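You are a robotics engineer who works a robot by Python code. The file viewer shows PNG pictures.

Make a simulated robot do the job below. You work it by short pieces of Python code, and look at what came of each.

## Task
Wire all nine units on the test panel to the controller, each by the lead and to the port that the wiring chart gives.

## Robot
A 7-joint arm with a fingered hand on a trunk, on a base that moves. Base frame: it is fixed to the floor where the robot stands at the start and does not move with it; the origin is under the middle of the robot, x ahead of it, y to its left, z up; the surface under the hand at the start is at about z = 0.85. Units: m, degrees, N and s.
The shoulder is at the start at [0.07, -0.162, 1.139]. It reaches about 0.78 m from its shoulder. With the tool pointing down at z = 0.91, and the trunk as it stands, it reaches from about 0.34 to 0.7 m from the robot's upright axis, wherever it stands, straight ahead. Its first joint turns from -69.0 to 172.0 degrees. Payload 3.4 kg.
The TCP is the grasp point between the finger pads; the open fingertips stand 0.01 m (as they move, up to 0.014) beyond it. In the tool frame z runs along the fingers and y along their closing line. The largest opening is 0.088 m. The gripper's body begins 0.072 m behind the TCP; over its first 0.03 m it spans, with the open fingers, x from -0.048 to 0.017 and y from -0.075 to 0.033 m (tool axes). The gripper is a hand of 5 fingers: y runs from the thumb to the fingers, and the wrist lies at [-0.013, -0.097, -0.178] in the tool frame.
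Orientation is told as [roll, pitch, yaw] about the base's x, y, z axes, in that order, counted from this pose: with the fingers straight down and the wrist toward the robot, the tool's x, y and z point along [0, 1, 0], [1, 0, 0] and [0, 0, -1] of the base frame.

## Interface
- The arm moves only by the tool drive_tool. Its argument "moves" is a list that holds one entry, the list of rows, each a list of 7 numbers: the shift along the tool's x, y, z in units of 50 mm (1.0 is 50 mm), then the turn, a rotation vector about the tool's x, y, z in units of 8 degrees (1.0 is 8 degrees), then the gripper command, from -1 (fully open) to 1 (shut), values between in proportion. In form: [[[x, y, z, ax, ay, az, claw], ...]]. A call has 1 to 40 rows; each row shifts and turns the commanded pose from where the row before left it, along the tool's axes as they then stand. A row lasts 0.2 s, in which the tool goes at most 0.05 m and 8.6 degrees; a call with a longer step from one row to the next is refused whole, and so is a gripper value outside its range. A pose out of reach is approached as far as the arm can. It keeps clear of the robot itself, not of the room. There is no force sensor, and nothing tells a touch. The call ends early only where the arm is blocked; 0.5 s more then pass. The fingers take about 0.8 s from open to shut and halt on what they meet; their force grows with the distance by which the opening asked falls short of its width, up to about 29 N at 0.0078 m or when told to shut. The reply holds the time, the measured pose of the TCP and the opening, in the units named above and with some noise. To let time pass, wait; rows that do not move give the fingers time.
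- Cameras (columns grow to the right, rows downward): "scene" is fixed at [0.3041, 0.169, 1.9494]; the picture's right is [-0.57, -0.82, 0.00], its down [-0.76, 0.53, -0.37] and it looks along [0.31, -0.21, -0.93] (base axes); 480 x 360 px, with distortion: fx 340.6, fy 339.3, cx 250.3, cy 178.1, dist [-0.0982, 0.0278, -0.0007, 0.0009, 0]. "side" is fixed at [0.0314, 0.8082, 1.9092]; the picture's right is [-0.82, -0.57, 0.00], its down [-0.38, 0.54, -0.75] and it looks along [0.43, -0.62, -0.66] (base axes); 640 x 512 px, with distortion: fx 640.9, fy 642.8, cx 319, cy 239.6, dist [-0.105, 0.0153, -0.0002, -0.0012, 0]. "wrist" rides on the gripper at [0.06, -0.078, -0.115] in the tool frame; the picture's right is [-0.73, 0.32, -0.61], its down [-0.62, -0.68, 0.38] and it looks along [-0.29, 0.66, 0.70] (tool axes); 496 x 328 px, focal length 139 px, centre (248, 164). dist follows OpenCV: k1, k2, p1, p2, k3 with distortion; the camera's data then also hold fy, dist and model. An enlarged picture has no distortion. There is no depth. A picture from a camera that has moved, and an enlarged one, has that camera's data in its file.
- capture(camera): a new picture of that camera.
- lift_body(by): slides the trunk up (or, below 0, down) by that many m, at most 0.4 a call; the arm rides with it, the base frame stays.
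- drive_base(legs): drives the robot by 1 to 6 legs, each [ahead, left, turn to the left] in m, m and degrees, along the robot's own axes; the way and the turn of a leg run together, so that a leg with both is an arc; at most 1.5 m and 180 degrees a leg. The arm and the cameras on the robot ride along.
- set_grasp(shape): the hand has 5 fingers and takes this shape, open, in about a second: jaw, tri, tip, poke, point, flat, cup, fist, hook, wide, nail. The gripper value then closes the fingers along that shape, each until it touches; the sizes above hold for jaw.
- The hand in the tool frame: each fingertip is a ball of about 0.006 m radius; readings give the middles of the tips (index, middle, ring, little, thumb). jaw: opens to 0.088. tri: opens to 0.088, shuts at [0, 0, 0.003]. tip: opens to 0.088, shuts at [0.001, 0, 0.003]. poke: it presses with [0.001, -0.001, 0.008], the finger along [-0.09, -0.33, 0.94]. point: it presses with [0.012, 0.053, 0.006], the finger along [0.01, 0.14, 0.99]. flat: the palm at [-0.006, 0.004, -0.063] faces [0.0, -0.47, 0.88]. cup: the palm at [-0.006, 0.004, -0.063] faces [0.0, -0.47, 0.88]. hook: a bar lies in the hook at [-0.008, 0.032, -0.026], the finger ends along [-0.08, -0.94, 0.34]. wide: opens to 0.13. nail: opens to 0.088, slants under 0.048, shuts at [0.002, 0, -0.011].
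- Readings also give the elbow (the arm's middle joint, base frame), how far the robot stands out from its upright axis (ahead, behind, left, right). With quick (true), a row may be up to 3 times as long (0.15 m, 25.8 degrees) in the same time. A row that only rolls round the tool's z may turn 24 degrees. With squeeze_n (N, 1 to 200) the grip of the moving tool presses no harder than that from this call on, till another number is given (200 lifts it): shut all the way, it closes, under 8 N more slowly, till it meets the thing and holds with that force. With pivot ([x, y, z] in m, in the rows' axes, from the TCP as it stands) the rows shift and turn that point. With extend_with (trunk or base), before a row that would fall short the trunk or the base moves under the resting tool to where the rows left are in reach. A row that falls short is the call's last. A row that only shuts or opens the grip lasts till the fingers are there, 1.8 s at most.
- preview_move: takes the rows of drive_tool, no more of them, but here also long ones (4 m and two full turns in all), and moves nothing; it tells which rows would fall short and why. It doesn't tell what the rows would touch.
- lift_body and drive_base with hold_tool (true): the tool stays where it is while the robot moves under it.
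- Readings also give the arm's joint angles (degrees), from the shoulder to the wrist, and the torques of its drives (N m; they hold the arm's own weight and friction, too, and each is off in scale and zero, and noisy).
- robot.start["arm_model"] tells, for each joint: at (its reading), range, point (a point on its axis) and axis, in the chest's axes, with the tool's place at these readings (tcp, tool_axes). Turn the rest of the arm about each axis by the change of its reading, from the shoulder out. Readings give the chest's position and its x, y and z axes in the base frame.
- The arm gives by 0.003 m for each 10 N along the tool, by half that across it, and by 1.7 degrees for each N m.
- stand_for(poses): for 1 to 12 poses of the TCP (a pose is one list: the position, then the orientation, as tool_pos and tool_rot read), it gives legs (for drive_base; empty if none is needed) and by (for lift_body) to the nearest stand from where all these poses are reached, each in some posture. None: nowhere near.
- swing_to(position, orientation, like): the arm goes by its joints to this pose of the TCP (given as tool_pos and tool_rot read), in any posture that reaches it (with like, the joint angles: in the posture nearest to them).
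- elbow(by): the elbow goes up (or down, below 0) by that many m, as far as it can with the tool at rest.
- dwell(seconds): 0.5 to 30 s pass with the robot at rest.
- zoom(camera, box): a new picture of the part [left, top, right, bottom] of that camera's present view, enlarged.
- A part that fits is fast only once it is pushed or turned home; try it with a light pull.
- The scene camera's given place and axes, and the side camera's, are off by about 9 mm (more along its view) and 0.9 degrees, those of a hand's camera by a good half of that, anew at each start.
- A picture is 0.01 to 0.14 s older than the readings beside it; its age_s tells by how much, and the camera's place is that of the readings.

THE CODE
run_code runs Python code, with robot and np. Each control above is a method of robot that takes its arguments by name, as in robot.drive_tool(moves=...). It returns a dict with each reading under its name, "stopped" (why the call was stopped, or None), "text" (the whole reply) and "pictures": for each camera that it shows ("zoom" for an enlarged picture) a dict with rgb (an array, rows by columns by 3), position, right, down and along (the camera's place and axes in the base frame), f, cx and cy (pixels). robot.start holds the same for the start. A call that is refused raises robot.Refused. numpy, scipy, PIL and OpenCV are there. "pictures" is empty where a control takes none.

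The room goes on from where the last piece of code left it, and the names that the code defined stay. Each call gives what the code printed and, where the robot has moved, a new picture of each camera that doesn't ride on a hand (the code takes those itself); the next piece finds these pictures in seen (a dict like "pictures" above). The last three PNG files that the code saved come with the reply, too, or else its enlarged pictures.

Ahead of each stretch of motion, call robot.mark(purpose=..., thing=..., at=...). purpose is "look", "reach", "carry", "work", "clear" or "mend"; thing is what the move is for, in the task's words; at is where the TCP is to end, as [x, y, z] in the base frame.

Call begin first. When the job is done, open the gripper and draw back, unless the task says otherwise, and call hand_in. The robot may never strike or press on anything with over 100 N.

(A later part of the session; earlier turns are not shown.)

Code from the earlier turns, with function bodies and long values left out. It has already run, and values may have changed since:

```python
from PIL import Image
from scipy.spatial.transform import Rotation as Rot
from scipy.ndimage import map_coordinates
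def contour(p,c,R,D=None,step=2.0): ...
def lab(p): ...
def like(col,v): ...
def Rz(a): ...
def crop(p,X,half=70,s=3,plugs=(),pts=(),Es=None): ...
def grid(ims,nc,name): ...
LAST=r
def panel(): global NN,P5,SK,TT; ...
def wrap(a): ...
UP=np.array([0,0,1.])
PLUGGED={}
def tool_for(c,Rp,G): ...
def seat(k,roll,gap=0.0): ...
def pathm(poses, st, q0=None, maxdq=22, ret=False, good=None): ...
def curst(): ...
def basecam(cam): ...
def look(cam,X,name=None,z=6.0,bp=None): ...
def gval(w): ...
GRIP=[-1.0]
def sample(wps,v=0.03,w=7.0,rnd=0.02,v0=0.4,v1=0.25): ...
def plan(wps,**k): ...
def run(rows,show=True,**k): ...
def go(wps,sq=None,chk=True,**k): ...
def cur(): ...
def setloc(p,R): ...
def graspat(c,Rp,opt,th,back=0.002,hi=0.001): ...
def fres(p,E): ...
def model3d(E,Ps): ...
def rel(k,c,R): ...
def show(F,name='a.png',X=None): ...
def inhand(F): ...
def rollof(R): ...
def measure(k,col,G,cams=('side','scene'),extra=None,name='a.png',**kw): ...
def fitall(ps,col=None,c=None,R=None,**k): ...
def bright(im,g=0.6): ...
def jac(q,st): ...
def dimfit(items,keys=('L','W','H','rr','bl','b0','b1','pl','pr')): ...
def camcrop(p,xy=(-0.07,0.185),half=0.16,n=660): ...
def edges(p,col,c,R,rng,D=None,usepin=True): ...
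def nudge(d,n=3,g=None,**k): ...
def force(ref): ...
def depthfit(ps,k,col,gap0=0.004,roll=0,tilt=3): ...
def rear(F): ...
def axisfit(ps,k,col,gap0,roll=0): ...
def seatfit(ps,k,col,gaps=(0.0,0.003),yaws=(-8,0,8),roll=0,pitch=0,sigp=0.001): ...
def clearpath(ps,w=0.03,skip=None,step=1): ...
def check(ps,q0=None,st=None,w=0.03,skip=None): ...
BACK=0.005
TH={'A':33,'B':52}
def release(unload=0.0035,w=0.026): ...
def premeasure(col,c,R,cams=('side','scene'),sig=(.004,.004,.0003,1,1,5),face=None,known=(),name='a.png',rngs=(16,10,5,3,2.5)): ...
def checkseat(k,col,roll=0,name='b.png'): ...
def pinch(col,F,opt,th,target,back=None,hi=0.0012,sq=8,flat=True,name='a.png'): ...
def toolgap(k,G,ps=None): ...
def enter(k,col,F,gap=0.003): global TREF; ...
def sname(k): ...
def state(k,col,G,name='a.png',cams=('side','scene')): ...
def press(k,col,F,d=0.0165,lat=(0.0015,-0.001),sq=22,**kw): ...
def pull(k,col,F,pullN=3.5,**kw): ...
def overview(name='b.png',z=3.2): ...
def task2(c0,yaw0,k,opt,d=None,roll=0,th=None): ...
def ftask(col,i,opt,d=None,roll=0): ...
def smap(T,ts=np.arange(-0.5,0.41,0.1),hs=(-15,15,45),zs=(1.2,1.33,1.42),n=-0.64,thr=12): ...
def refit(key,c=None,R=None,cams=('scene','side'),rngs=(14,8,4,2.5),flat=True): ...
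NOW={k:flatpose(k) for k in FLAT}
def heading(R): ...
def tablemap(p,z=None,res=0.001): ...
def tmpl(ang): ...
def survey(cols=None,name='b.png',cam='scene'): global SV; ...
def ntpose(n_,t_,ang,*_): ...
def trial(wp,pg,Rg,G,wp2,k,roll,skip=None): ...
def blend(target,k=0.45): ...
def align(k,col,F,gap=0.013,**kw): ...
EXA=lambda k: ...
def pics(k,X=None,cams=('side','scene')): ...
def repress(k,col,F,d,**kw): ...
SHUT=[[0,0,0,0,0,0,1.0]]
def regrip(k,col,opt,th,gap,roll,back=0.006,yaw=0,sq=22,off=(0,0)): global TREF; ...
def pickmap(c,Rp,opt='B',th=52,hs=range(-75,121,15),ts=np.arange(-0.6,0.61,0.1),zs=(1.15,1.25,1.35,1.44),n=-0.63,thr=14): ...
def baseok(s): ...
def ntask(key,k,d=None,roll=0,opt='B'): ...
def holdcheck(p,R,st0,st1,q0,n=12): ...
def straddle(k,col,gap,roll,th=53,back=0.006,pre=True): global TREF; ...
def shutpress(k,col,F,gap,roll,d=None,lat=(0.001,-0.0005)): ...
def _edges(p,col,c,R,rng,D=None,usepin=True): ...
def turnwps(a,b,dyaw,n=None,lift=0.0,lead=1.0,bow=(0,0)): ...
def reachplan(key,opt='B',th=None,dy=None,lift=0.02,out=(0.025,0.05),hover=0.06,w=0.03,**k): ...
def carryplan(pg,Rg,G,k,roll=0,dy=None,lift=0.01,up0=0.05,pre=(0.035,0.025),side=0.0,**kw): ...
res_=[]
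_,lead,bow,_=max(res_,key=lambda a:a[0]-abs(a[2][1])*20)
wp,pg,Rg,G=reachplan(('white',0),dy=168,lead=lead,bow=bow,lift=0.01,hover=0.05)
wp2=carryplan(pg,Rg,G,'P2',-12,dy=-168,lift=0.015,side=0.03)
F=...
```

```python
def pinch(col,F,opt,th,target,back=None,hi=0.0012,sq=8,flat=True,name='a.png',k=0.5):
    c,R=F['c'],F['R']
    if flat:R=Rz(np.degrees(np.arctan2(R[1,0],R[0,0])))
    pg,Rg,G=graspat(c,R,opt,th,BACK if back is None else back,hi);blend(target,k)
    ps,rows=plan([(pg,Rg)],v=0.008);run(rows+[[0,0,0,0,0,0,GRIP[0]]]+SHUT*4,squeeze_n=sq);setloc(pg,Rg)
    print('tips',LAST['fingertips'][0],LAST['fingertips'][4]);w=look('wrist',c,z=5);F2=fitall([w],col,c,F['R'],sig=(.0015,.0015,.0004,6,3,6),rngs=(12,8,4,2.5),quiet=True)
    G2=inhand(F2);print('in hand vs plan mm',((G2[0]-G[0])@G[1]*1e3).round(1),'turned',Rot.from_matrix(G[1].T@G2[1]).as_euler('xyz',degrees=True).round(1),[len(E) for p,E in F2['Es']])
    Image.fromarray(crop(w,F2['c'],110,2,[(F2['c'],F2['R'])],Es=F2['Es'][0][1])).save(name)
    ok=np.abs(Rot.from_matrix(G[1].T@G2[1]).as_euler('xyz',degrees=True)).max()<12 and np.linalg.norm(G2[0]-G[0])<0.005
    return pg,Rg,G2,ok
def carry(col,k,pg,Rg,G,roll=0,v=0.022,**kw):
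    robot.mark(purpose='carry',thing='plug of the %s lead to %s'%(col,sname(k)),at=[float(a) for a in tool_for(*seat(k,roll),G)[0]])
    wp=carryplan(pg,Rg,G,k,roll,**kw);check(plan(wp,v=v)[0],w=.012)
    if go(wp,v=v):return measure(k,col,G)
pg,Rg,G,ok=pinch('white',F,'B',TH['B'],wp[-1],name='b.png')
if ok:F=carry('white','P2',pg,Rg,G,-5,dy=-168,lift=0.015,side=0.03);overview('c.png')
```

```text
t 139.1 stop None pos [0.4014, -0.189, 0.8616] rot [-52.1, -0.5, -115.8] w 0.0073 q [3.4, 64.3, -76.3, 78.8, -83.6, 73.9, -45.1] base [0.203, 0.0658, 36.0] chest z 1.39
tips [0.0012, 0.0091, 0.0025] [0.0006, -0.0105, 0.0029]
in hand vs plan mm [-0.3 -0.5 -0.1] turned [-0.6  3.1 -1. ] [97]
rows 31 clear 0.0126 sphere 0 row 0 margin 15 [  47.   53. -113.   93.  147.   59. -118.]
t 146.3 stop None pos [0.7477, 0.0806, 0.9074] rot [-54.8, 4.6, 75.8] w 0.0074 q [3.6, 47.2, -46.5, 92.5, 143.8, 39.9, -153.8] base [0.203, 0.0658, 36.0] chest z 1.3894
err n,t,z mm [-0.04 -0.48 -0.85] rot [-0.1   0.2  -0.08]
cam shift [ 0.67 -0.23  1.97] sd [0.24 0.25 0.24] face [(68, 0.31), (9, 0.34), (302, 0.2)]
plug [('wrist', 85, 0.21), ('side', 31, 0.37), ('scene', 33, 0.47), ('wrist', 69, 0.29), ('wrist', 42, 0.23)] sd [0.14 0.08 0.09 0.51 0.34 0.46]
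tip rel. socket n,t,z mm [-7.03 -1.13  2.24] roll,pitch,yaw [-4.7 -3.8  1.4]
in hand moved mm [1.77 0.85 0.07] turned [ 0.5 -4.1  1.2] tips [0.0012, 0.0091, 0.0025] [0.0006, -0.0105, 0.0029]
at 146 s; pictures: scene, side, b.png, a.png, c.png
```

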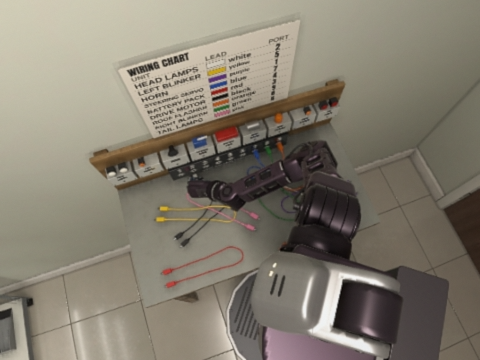

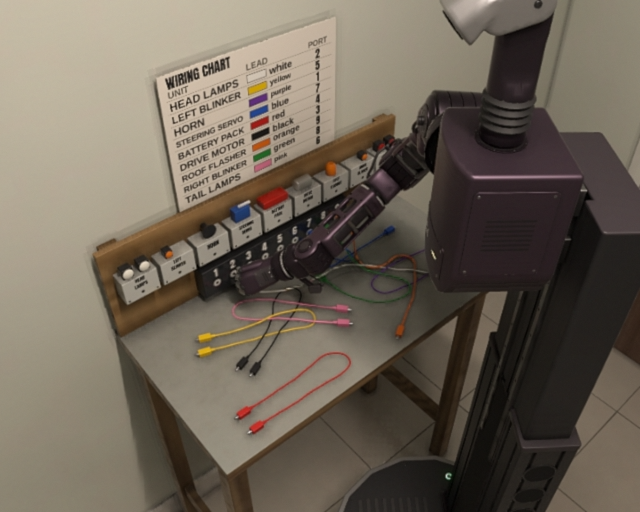

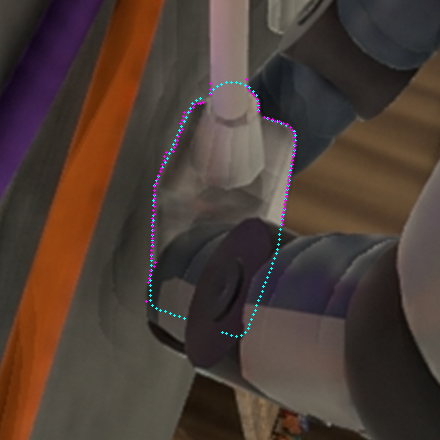

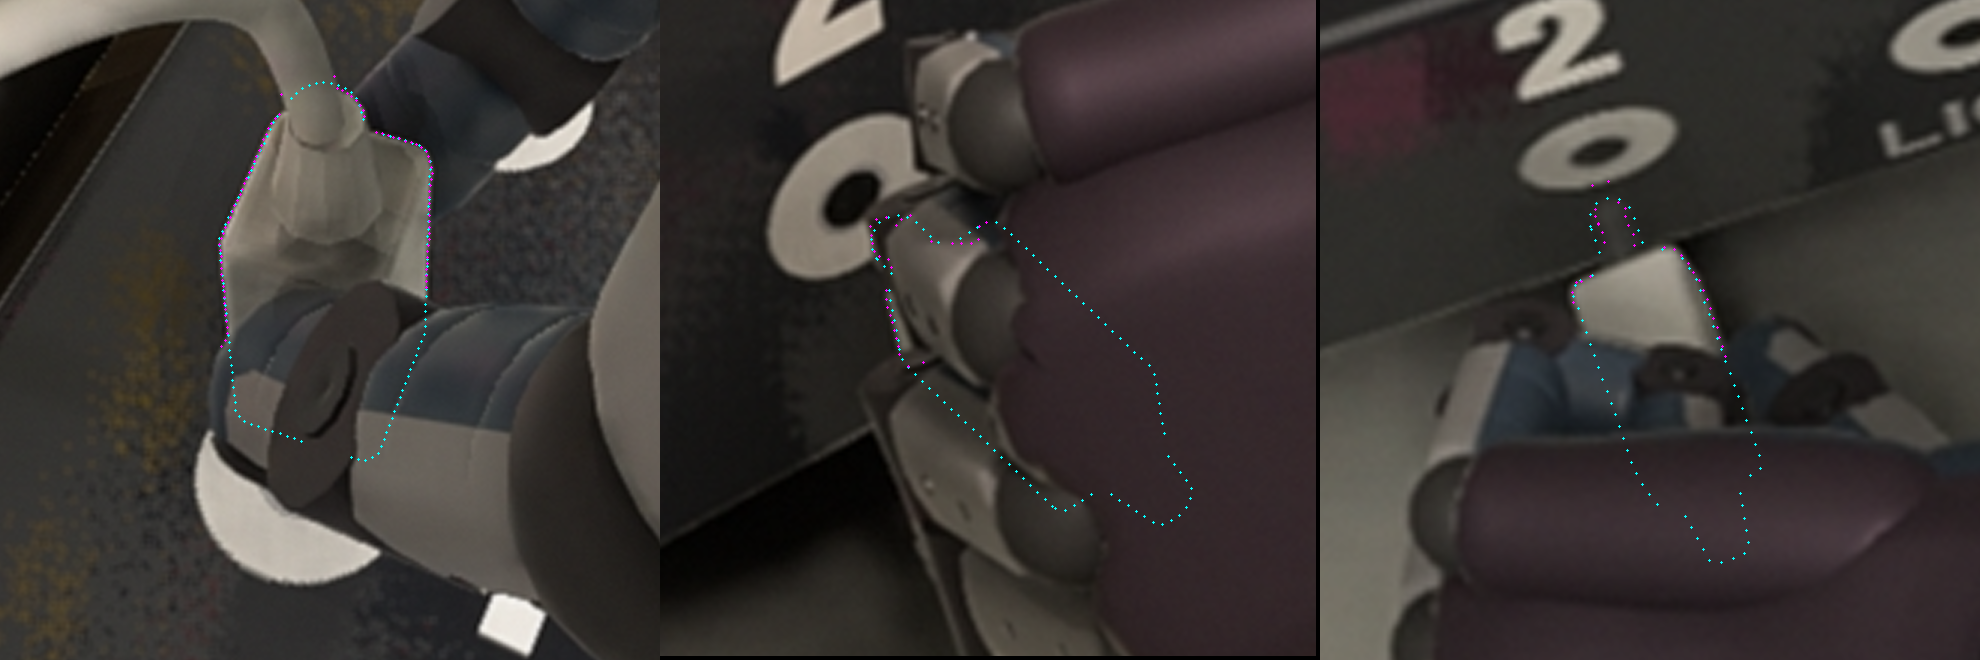

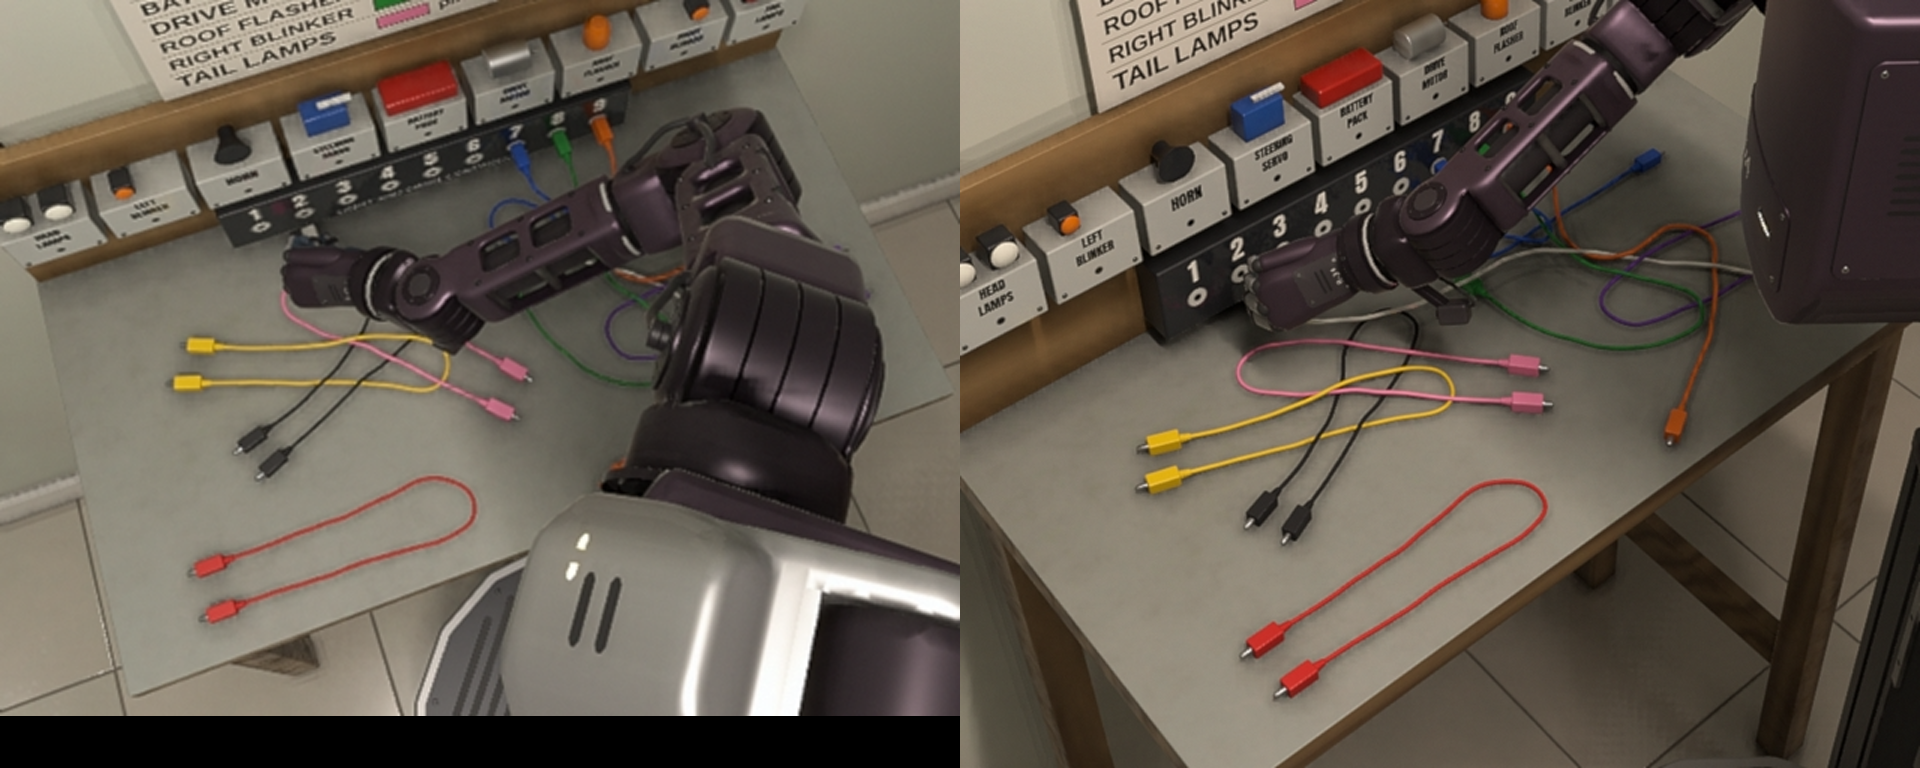

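```python
F1=fitall([p for p in F['ps'] if p['cam']!='side'],'white',F['c'],F['R'],rngs=(5,3,2.5),front=0.004);rel('P2',F1['c'],F1['R'])
EXB=lambda k:[SK[k]-TT*0.1,SK[k]+TT*0.03-UP*.01] if k not in('P1','P2','U1') else [SK[k]-TT*0.04+UP*.02,SK[k]+TT*0.03-UP*.01]
def pics(k,X=None,cams=('side','scene')):
    bp=basecam('wrist');X=SK[k]-NN*.015 if X is None else X
    return [look('wrist',X,z=5,bp=bp)]+[look(cm,X) for cm in cams]+[look('wrist',Y,z=4,bp=bp) for Y in EXB(k)]
F=align('P2','white',F1,gap=0.0135,cams=('scene',),extra=EXB('P2'),front=0.004)
```

```text
cam shift [ 0.68 -0.23  1.99] sd [0.24 0.25 0.25] face [(68, 0.3), (9, 0.28), (302, 0.21)]
plug [('wrist', 78, 0.31), ('scene', 36, 0.43), ('wrist', 63, 0.32), ('wrist', 40, 0.23)] sd [0.27 0.09 0.11 0.62 0.42 0.53]
tip rel. socket n,t,z mm [-7.35 -1.12  2.38] roll,pitch,yaw [-5.2 -3.9  1.9]
t 147.3 stop None pos [0.7496, 0.0799, 0.9059] rot [-51.2, 4.7, 74.4] w 0.0074 q [7.5, 49.8, -51.3, 93.2, 150.1, 41.2, -152.1] base [0.203, 0.0658, 36.0] chest z 1.3896
cam shift [ 0.93 -0.71  0.94] sd [0.24 0.25 0.26] face [(45, 0.27), (47, 0.14), (295, 0.2)]
plug [('wrist', 85, 0.25), ('scene', 32, 0.32), ('wrist', 70, 0.24), ('wrist', 45, 0.22)] sd [0.25 0.09 0.11 0.53 0.39 0.54]
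tip rel. socket n,t,z mm [-5.46  0.46  0.2 ] roll,pitch,yaw [-4.7 -0.2 -0.1]
in hand moved mm [ 0.05  0.07 -0.02] turned [ 0.5  0.2 -0.2] tips [0.0012, 0.0091, 0.0025] [0.0006, -0.0105, 0.0029]
at 147 s; pictures: scene, side, a.png
```

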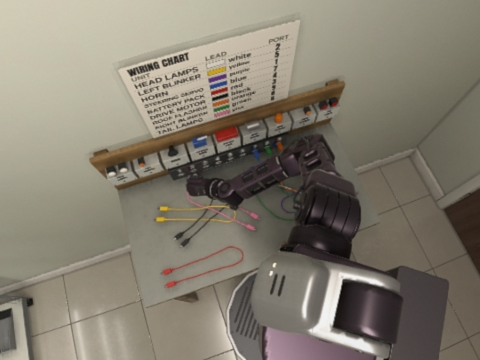

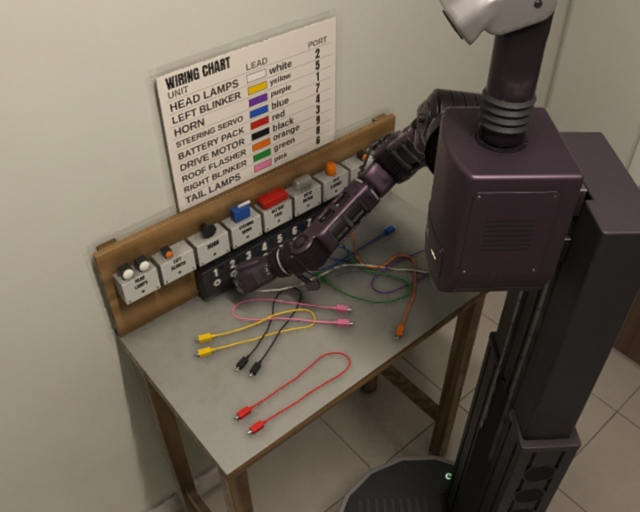

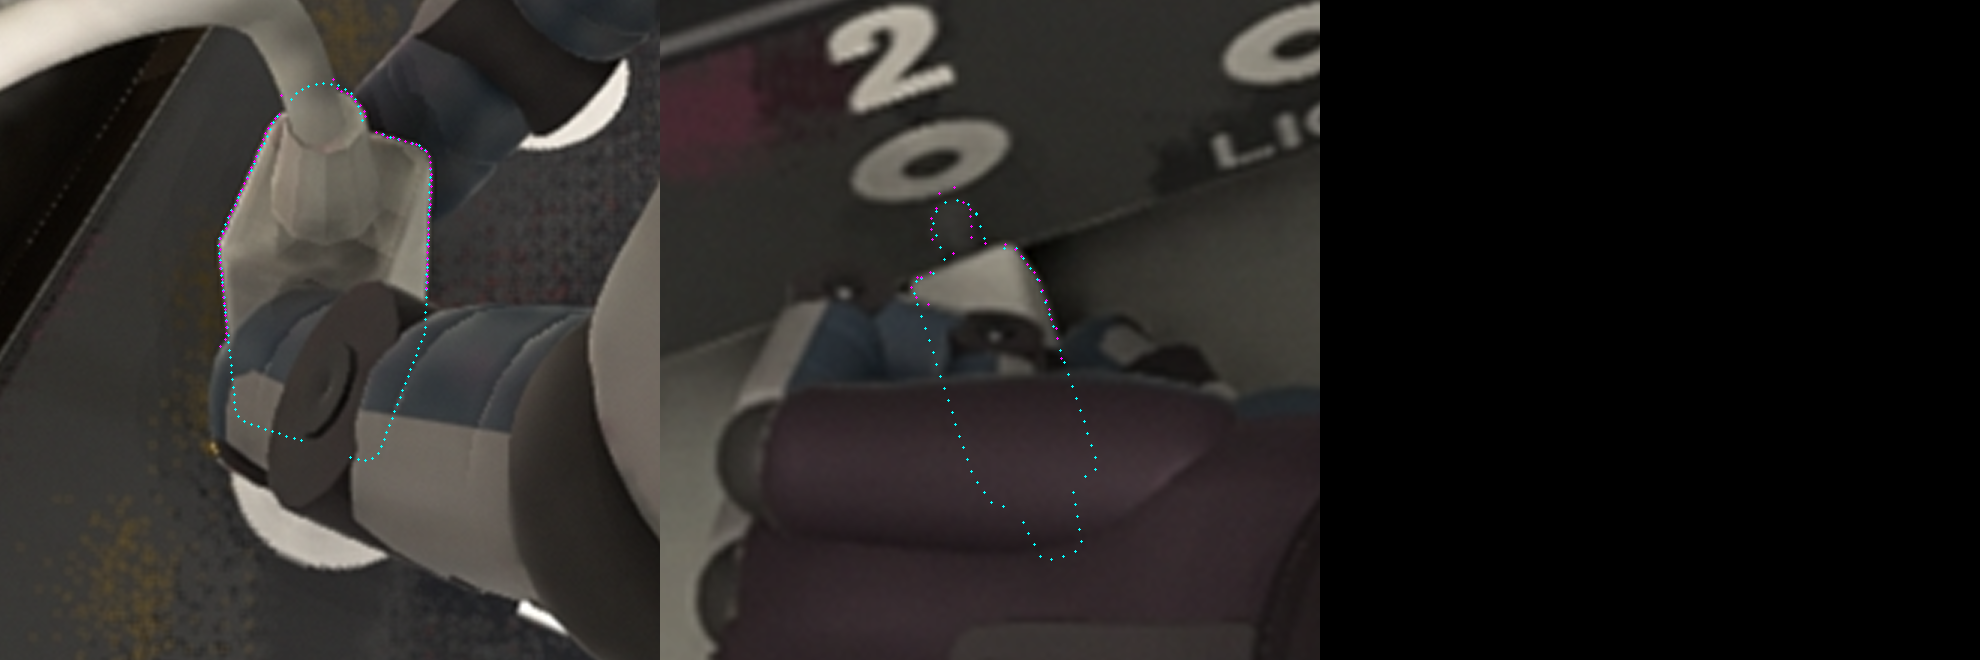

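```python
G,ro=enter('P2','white',F); F=state('P2','white',G,cams=('scene',))
```

```text
t 148.5 stop None pos [0.7588, 0.0789, 0.9057] rot [-50.6, 4.5, 74.6] w 0.0079 q [8.9, 50.1, -51.4, 91.4, 151.6, 39.0, -152.1] base [0.2029, 0.0658, 36.0] chest z 1.391
force [ 5.6 -1.7 -2.2] tips [0.0012, 0.0091, 0.0025] [0.0011, -0.0108, 0.0029]
front by hand n,t,z [-5.82 -1.07  0.12]
front by sight [-7.16 -0.26  0.33] rpy [-3.6 -0.9 -1.2] [89, 18, 70, 48]
at 149 s; pictures: scene, side, a.png
```

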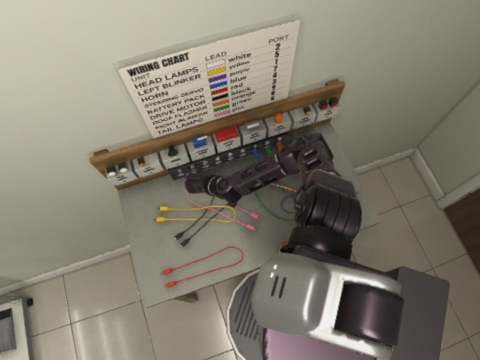

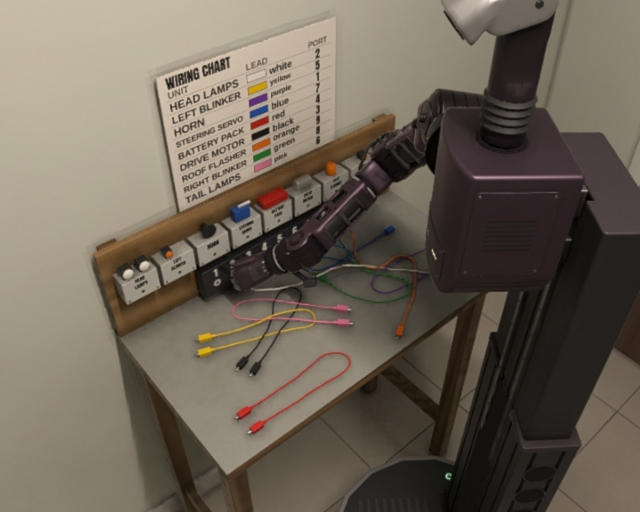

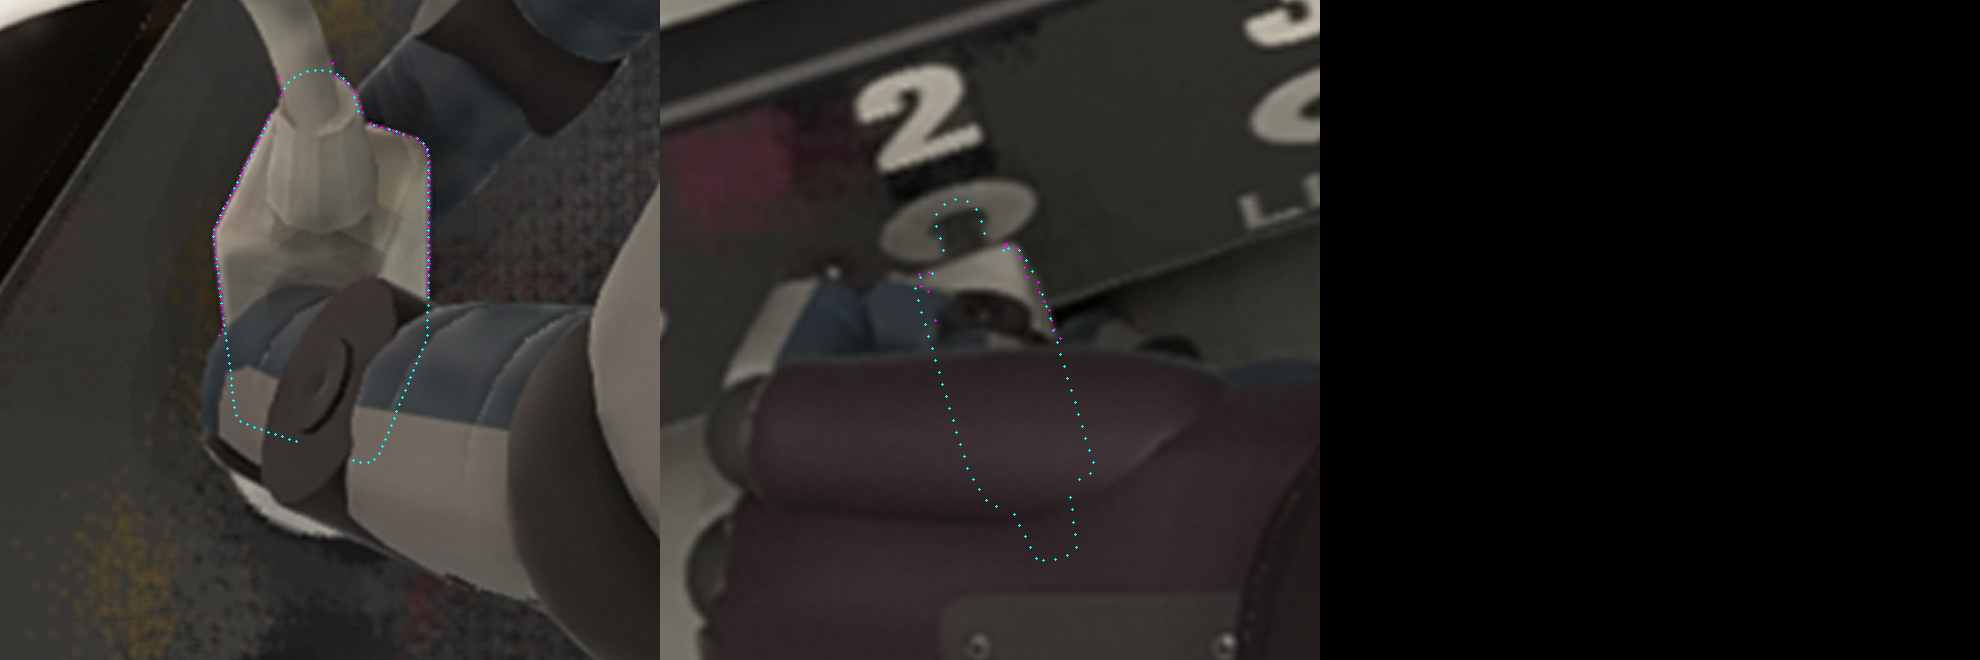

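```python
F=press('P2','white',F,cams=('scene',))
```

```text
t 150.2 stop None pos [0.7664, 0.0751, 0.9067] rot [-50.4, 4.2, 74.9] w 0.0064 q [10.0, 50.5, -51.5, 89.1, 152.1, 36.3, -151.5] base [0.2028, 0.0659, 36.0] chest z 1.3893
force [16.5 -0.2 -4.6] tips [0.0012, 0.0091, 0.0025] [0.0024, -0.0101, 0.0023]
front by hand n,t,z [0.44 0.63 0.06]
front by sight [-1.1   0.12  0.41] rpy [-3.6 -1.3 -1.4] [94, 11, 74, 59]
pinch in plug frame [-2.9 -0.3  1.3]
at 150 s; pictures: scene, side, a.png
```

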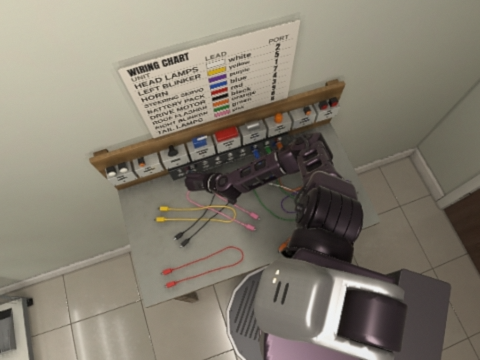

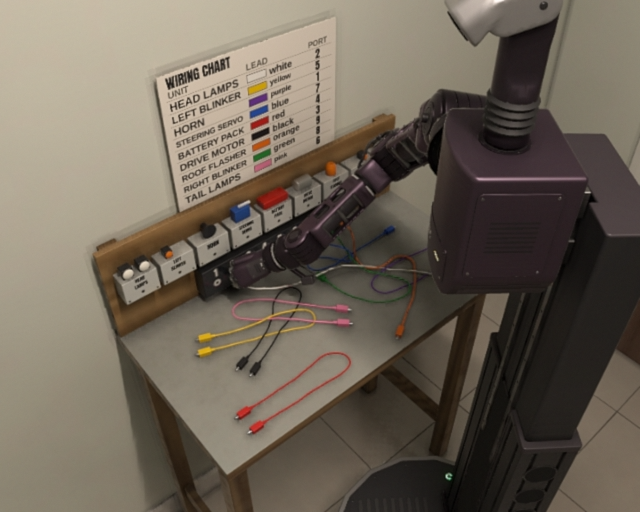

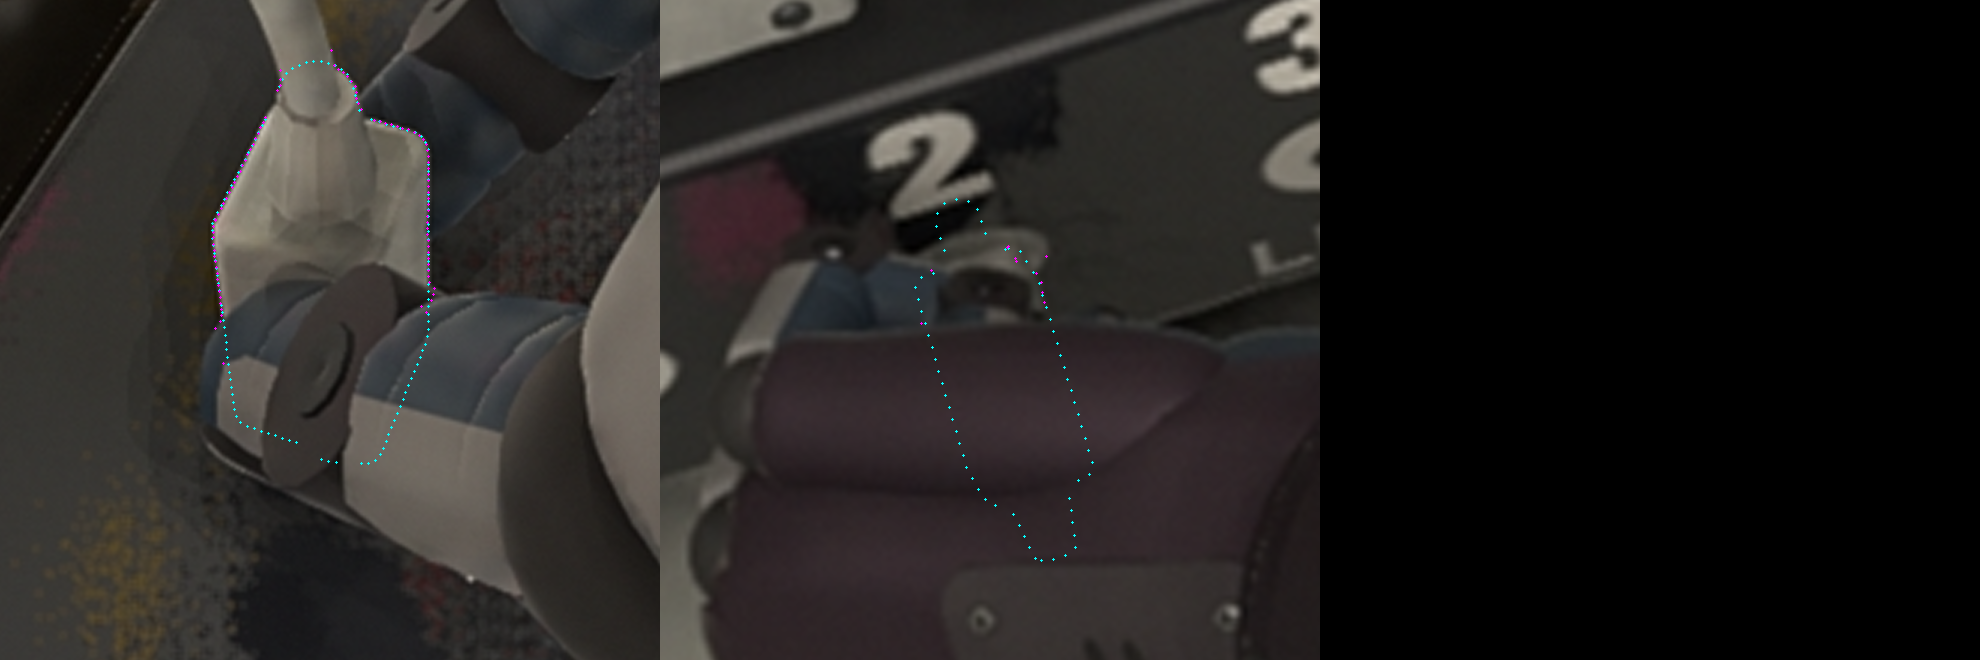

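```python
F=pull('P2','white',F,pullN=2.5,cams=('scene',))
```

```text
t 151.3 stop None pos [0.7653, 0.0762, 0.9063] rot [-50.8, 4.4, 74.7] w 0.0055 q [9.3, 50.4, -51.5, 90.4, 151.3, 38.0, -151.3] base [0.2031, 0.0658, 36.0] chest z 1.3899
pull force [ 2.2  0.5 -2.1]
front by hand n,t,z [-2.97  0.72  0.21]
front by sight [-0.55 -0.76 -0.17] rpy [-2.4 -0.8  1. ] [86, 16, 67, 60]
at 151 s; pictures: scene, side, a.png
```

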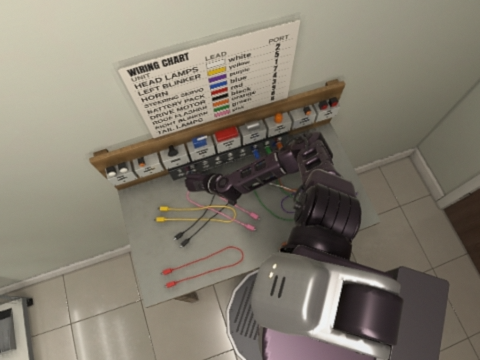

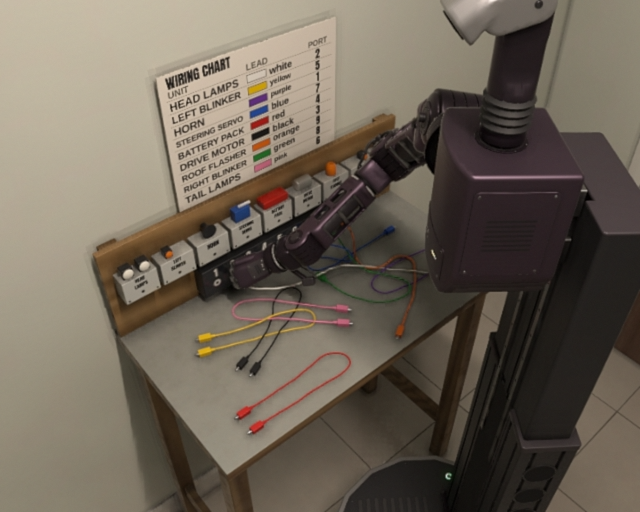

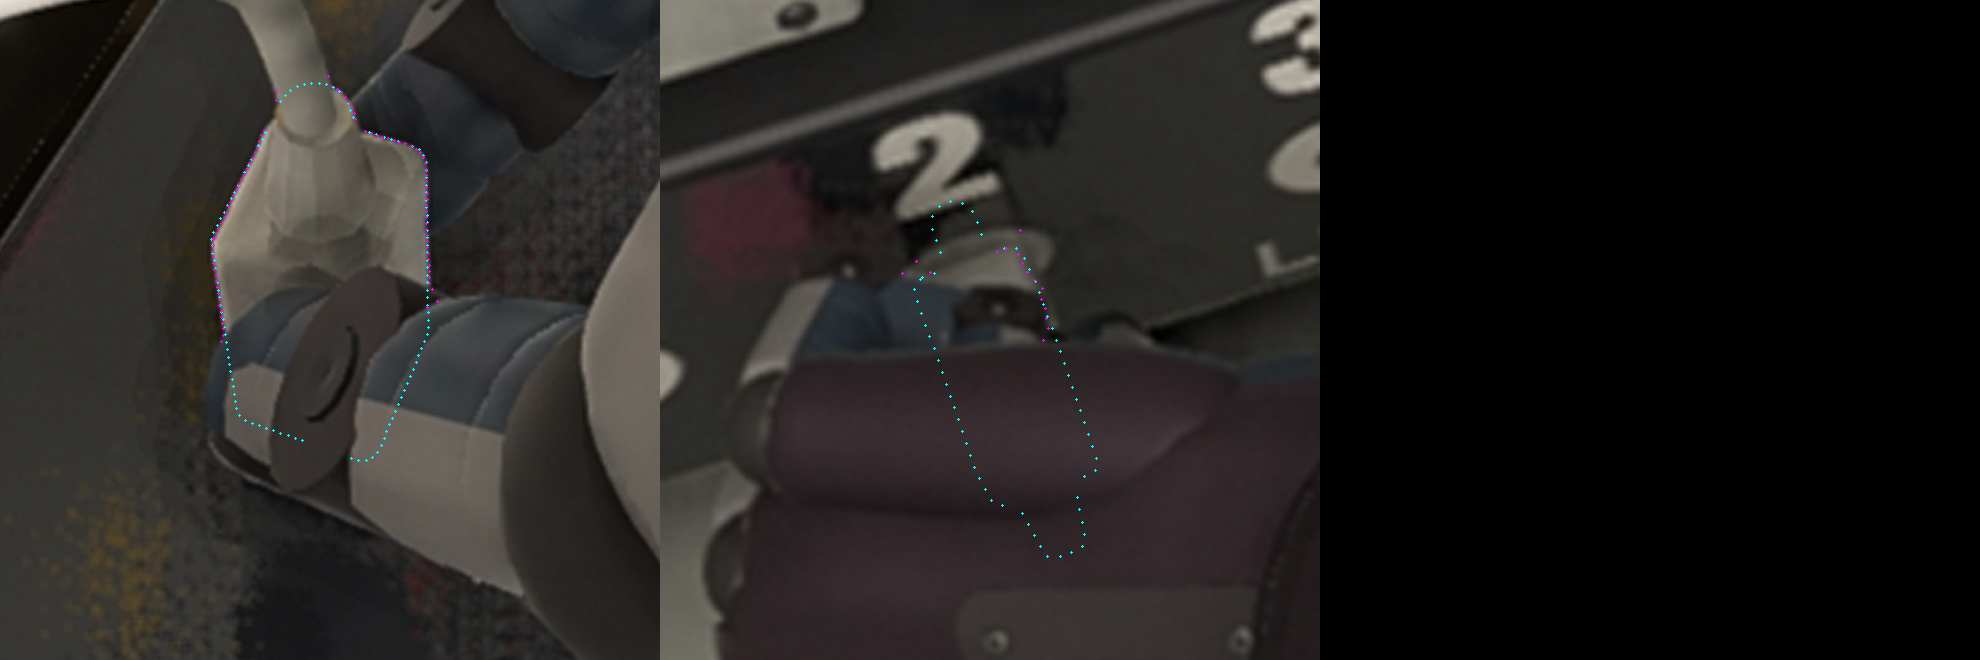

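```python
PLUGGED['P2']='white'
ims=[]
for key in [('black',0),('black',1),('yellow',0),('yellow',1),('red',0),('red',1)]:
    ims+=refit(key,*NOW[key])
grid(ims,6,'a.png')
z=look('side',P5-NN*.2-TT*.15+UP*(-.05),z=2.5);Image.fromarray(z['rgb']).save('b.png')
```

```text
('black', 0) n,t,z [-0.1866 -0.2441  0.859 ] rpy [-0.6  0.8 93.1] rel yaw 108 moved 0.4 [95, 138]
('black', 1) n,t,z [-0.2148 -0.2316  0.8585] rpy [-0.5 -0.3 99.1] rel yaw 114 moved 0.2 [95, 136]
('yellow', 0) n,t,z [-0.0804 -0.2666  0.8588] rpy [ 0.  0. 53.] rel yaw 68 moved 0.2 [84, 152]
('yellow', 1) n,t,z [-0.1128 -0.2876  0.8587] rpy [ 0.3  0.1 57. ] rel yaw 72 moved 0.1 [81, 152]
('red', 0) n,t,z [-0.2856 -0.3105  0.8584] rpy [-1.5 -0.5 75.4] rel yaw 91 moved 0.3 [92, 151]
('red', 1) n,t,z [-0.3276 -0.3103  0.8585] rpy [-1.7 -0.2 75.3] rel yaw 90 moved 0.2 [89, 155]
at 151 s; pictures: a.png, b.png
```

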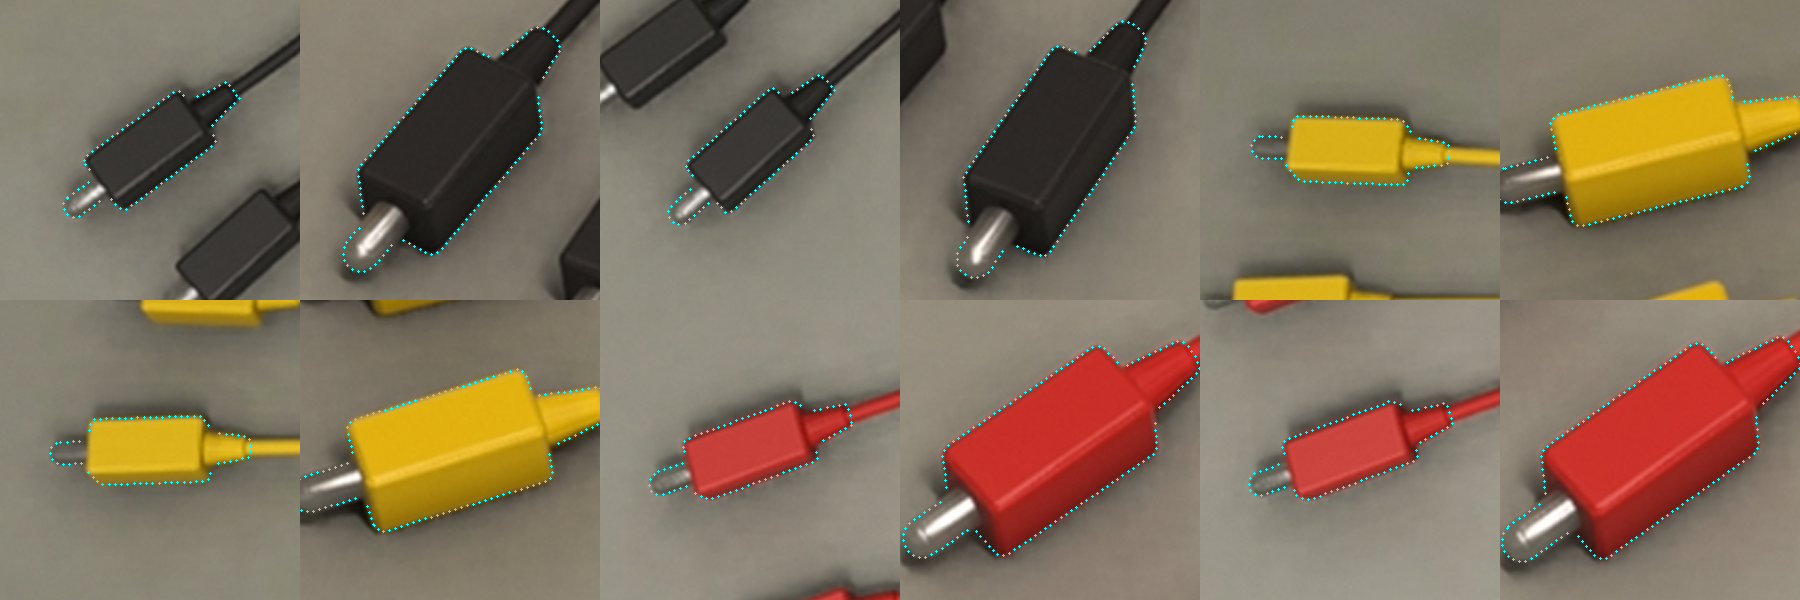

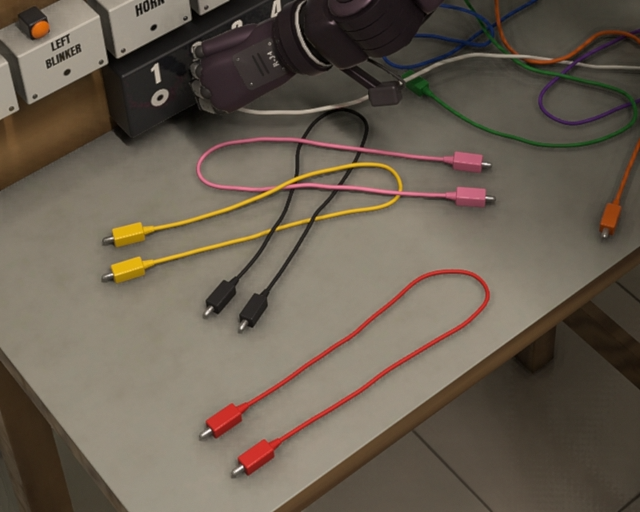

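```python
st=curst();print(st)
for key,k in [(('black',1),'P3'),(('black',0),'P3'),(('yellow',1),'P5'),(('yellow',0),'P5'),(('red',1),'P4'),(('red',0),'P4')]:
    for roll in (-10,0,10):
        P=ntask(key,k,roll=roll)
        print(key,k,roll,[round(pathm(P,[*st[:3],z],maxdq=30)) for z in (1.27,1.30,1.33,1.36,1.39,1.42,1.45)])
wp,pg,Rg,G=reachplan(('black',1));wp2=carryplan(pg,Rg,G,'P3',0)
print(trial(wp,pg,Rg,G,wp2,'P3',0,skip='P2'))
```

```text
[0.2035, 0.0658, np.float64(36.058546276213335), 1.3899]
('black', 1) P3 -10 [5, 23, 23, 18, 11, -99, -99]
('black', 1) P3 0 [20, 25, 23, 18, 11, -99, -99]
('black', 1) P3 10 [22, 25, 23, 18, 11, -99, -99]
('black', 0) P3 -10 [7, 10, 13, 15, -99, -99, -99]
('black', 0) P3 0 [7, 10, 13, 15, -99, -99, -99]
('black', 0) P3 10 [7, 10, 13, 15, -99, -99, -99]
('yellow', 1) P5 -10 [16, 21, 27, 34, 26, -99, -99]
('yellow', 1) P5 0 [19, 24, 31, 37, 26, -99, -99]
('yellow', 1) P5 10 [23, 29, 35, 39, 26, -99, -99]
('yellow', 0) P5 -10 [16, 21, 27, 34, 22, -99, -99]
('yellow', 0) P5 0 [19, 24, 31, 36, 22, -99, -99]
('yellow', 0) P5 10 [23, 29, 35, 34, 22, -99, -99]
('red', 1) P4 -10 [13, 19, 25, 32, 39, 46, 32]
('red', 1) P4 0 [15, 21, 28, 34, 42, 47, 32]
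('red', 1) P4 10 [18, 24, 31, 38, 42, 47, 32]
('red', 0) P4 -10 [14, 20, 26, 33, 40, 39, 20]
('red', 0) P4 0 [17, 23, 29, 36, 43, 39, 20]
('red', 0) P4 10 [20, 26, 33, 40, 45, 39, 20]
rows 21 clear 0.0156 sphere 21 row 20 margin 10 [  57.   29. -132.   46.    6.   65.  -32.]
every row is in reach
rows 22 clear 0.0031 sphere 22 row 0 margin 15 [  47.   59. -116.   92.  138.   55. -104.]
23 every row is in reach
True
at 151 s; pictures: scene, side
```

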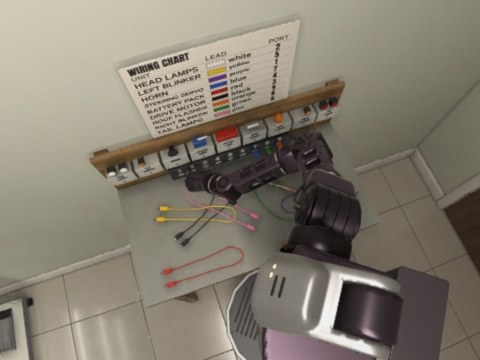

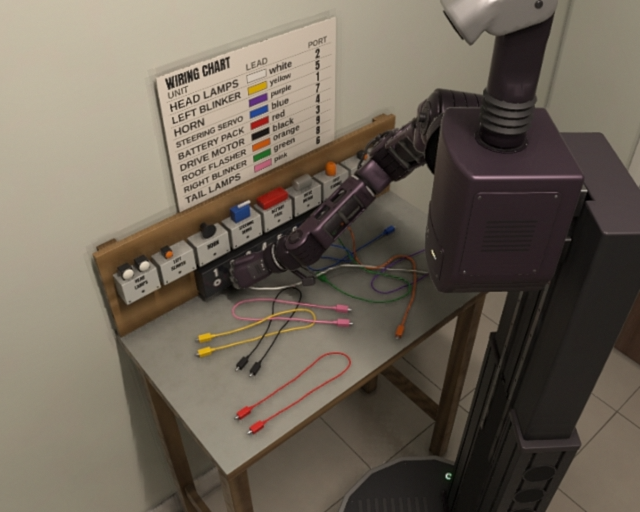

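```python
release(0.0,0.024)
key=('black',1);wp,pg,Rg,G=reachplan(key)
robot.mark(purpose='reach',thing='plug of the black lead',at=[float(a) for a in pg])
if go(wp):
    Fs=checkseat('P2','white',-3)
    F=premeasure('black',*NOW[key])
```

```text
t 158.3 stop None pos [0.603, 0.2149, 0.8744] rot [-51.8, 0.0, -171.0] w 0.0286 q [53.9, 29.3, -122.7, 43.7, -2.8, 65.6, -28.2] base [0.203, 0.0658, 36.0] chest z 1.3891
err n,t,z mm [-0.36 -1.76 -5.19] rot [-0.18 -0.05 -0.08]
P2 white front [-1.27 -0.15  1.97] rpy [-1.3 -4.5 -0.5] [39, 17]
cam shift [ 2.   -3.21  1.18] sd [0.31 0.24 0.48] face [(0, None)]
plug [('wrist', 139, 0.23), ('side', 117, 0.1), ('scene', 54, 0.16)] sd [0.1  0.11 0.19 0.45 0.19 0.17]
plug moved mm [-0.1  0.  -0. ] turned [-0.7 -0.1  0.1]
at 158 s; pictures: scene, side, b.png, a.png
```

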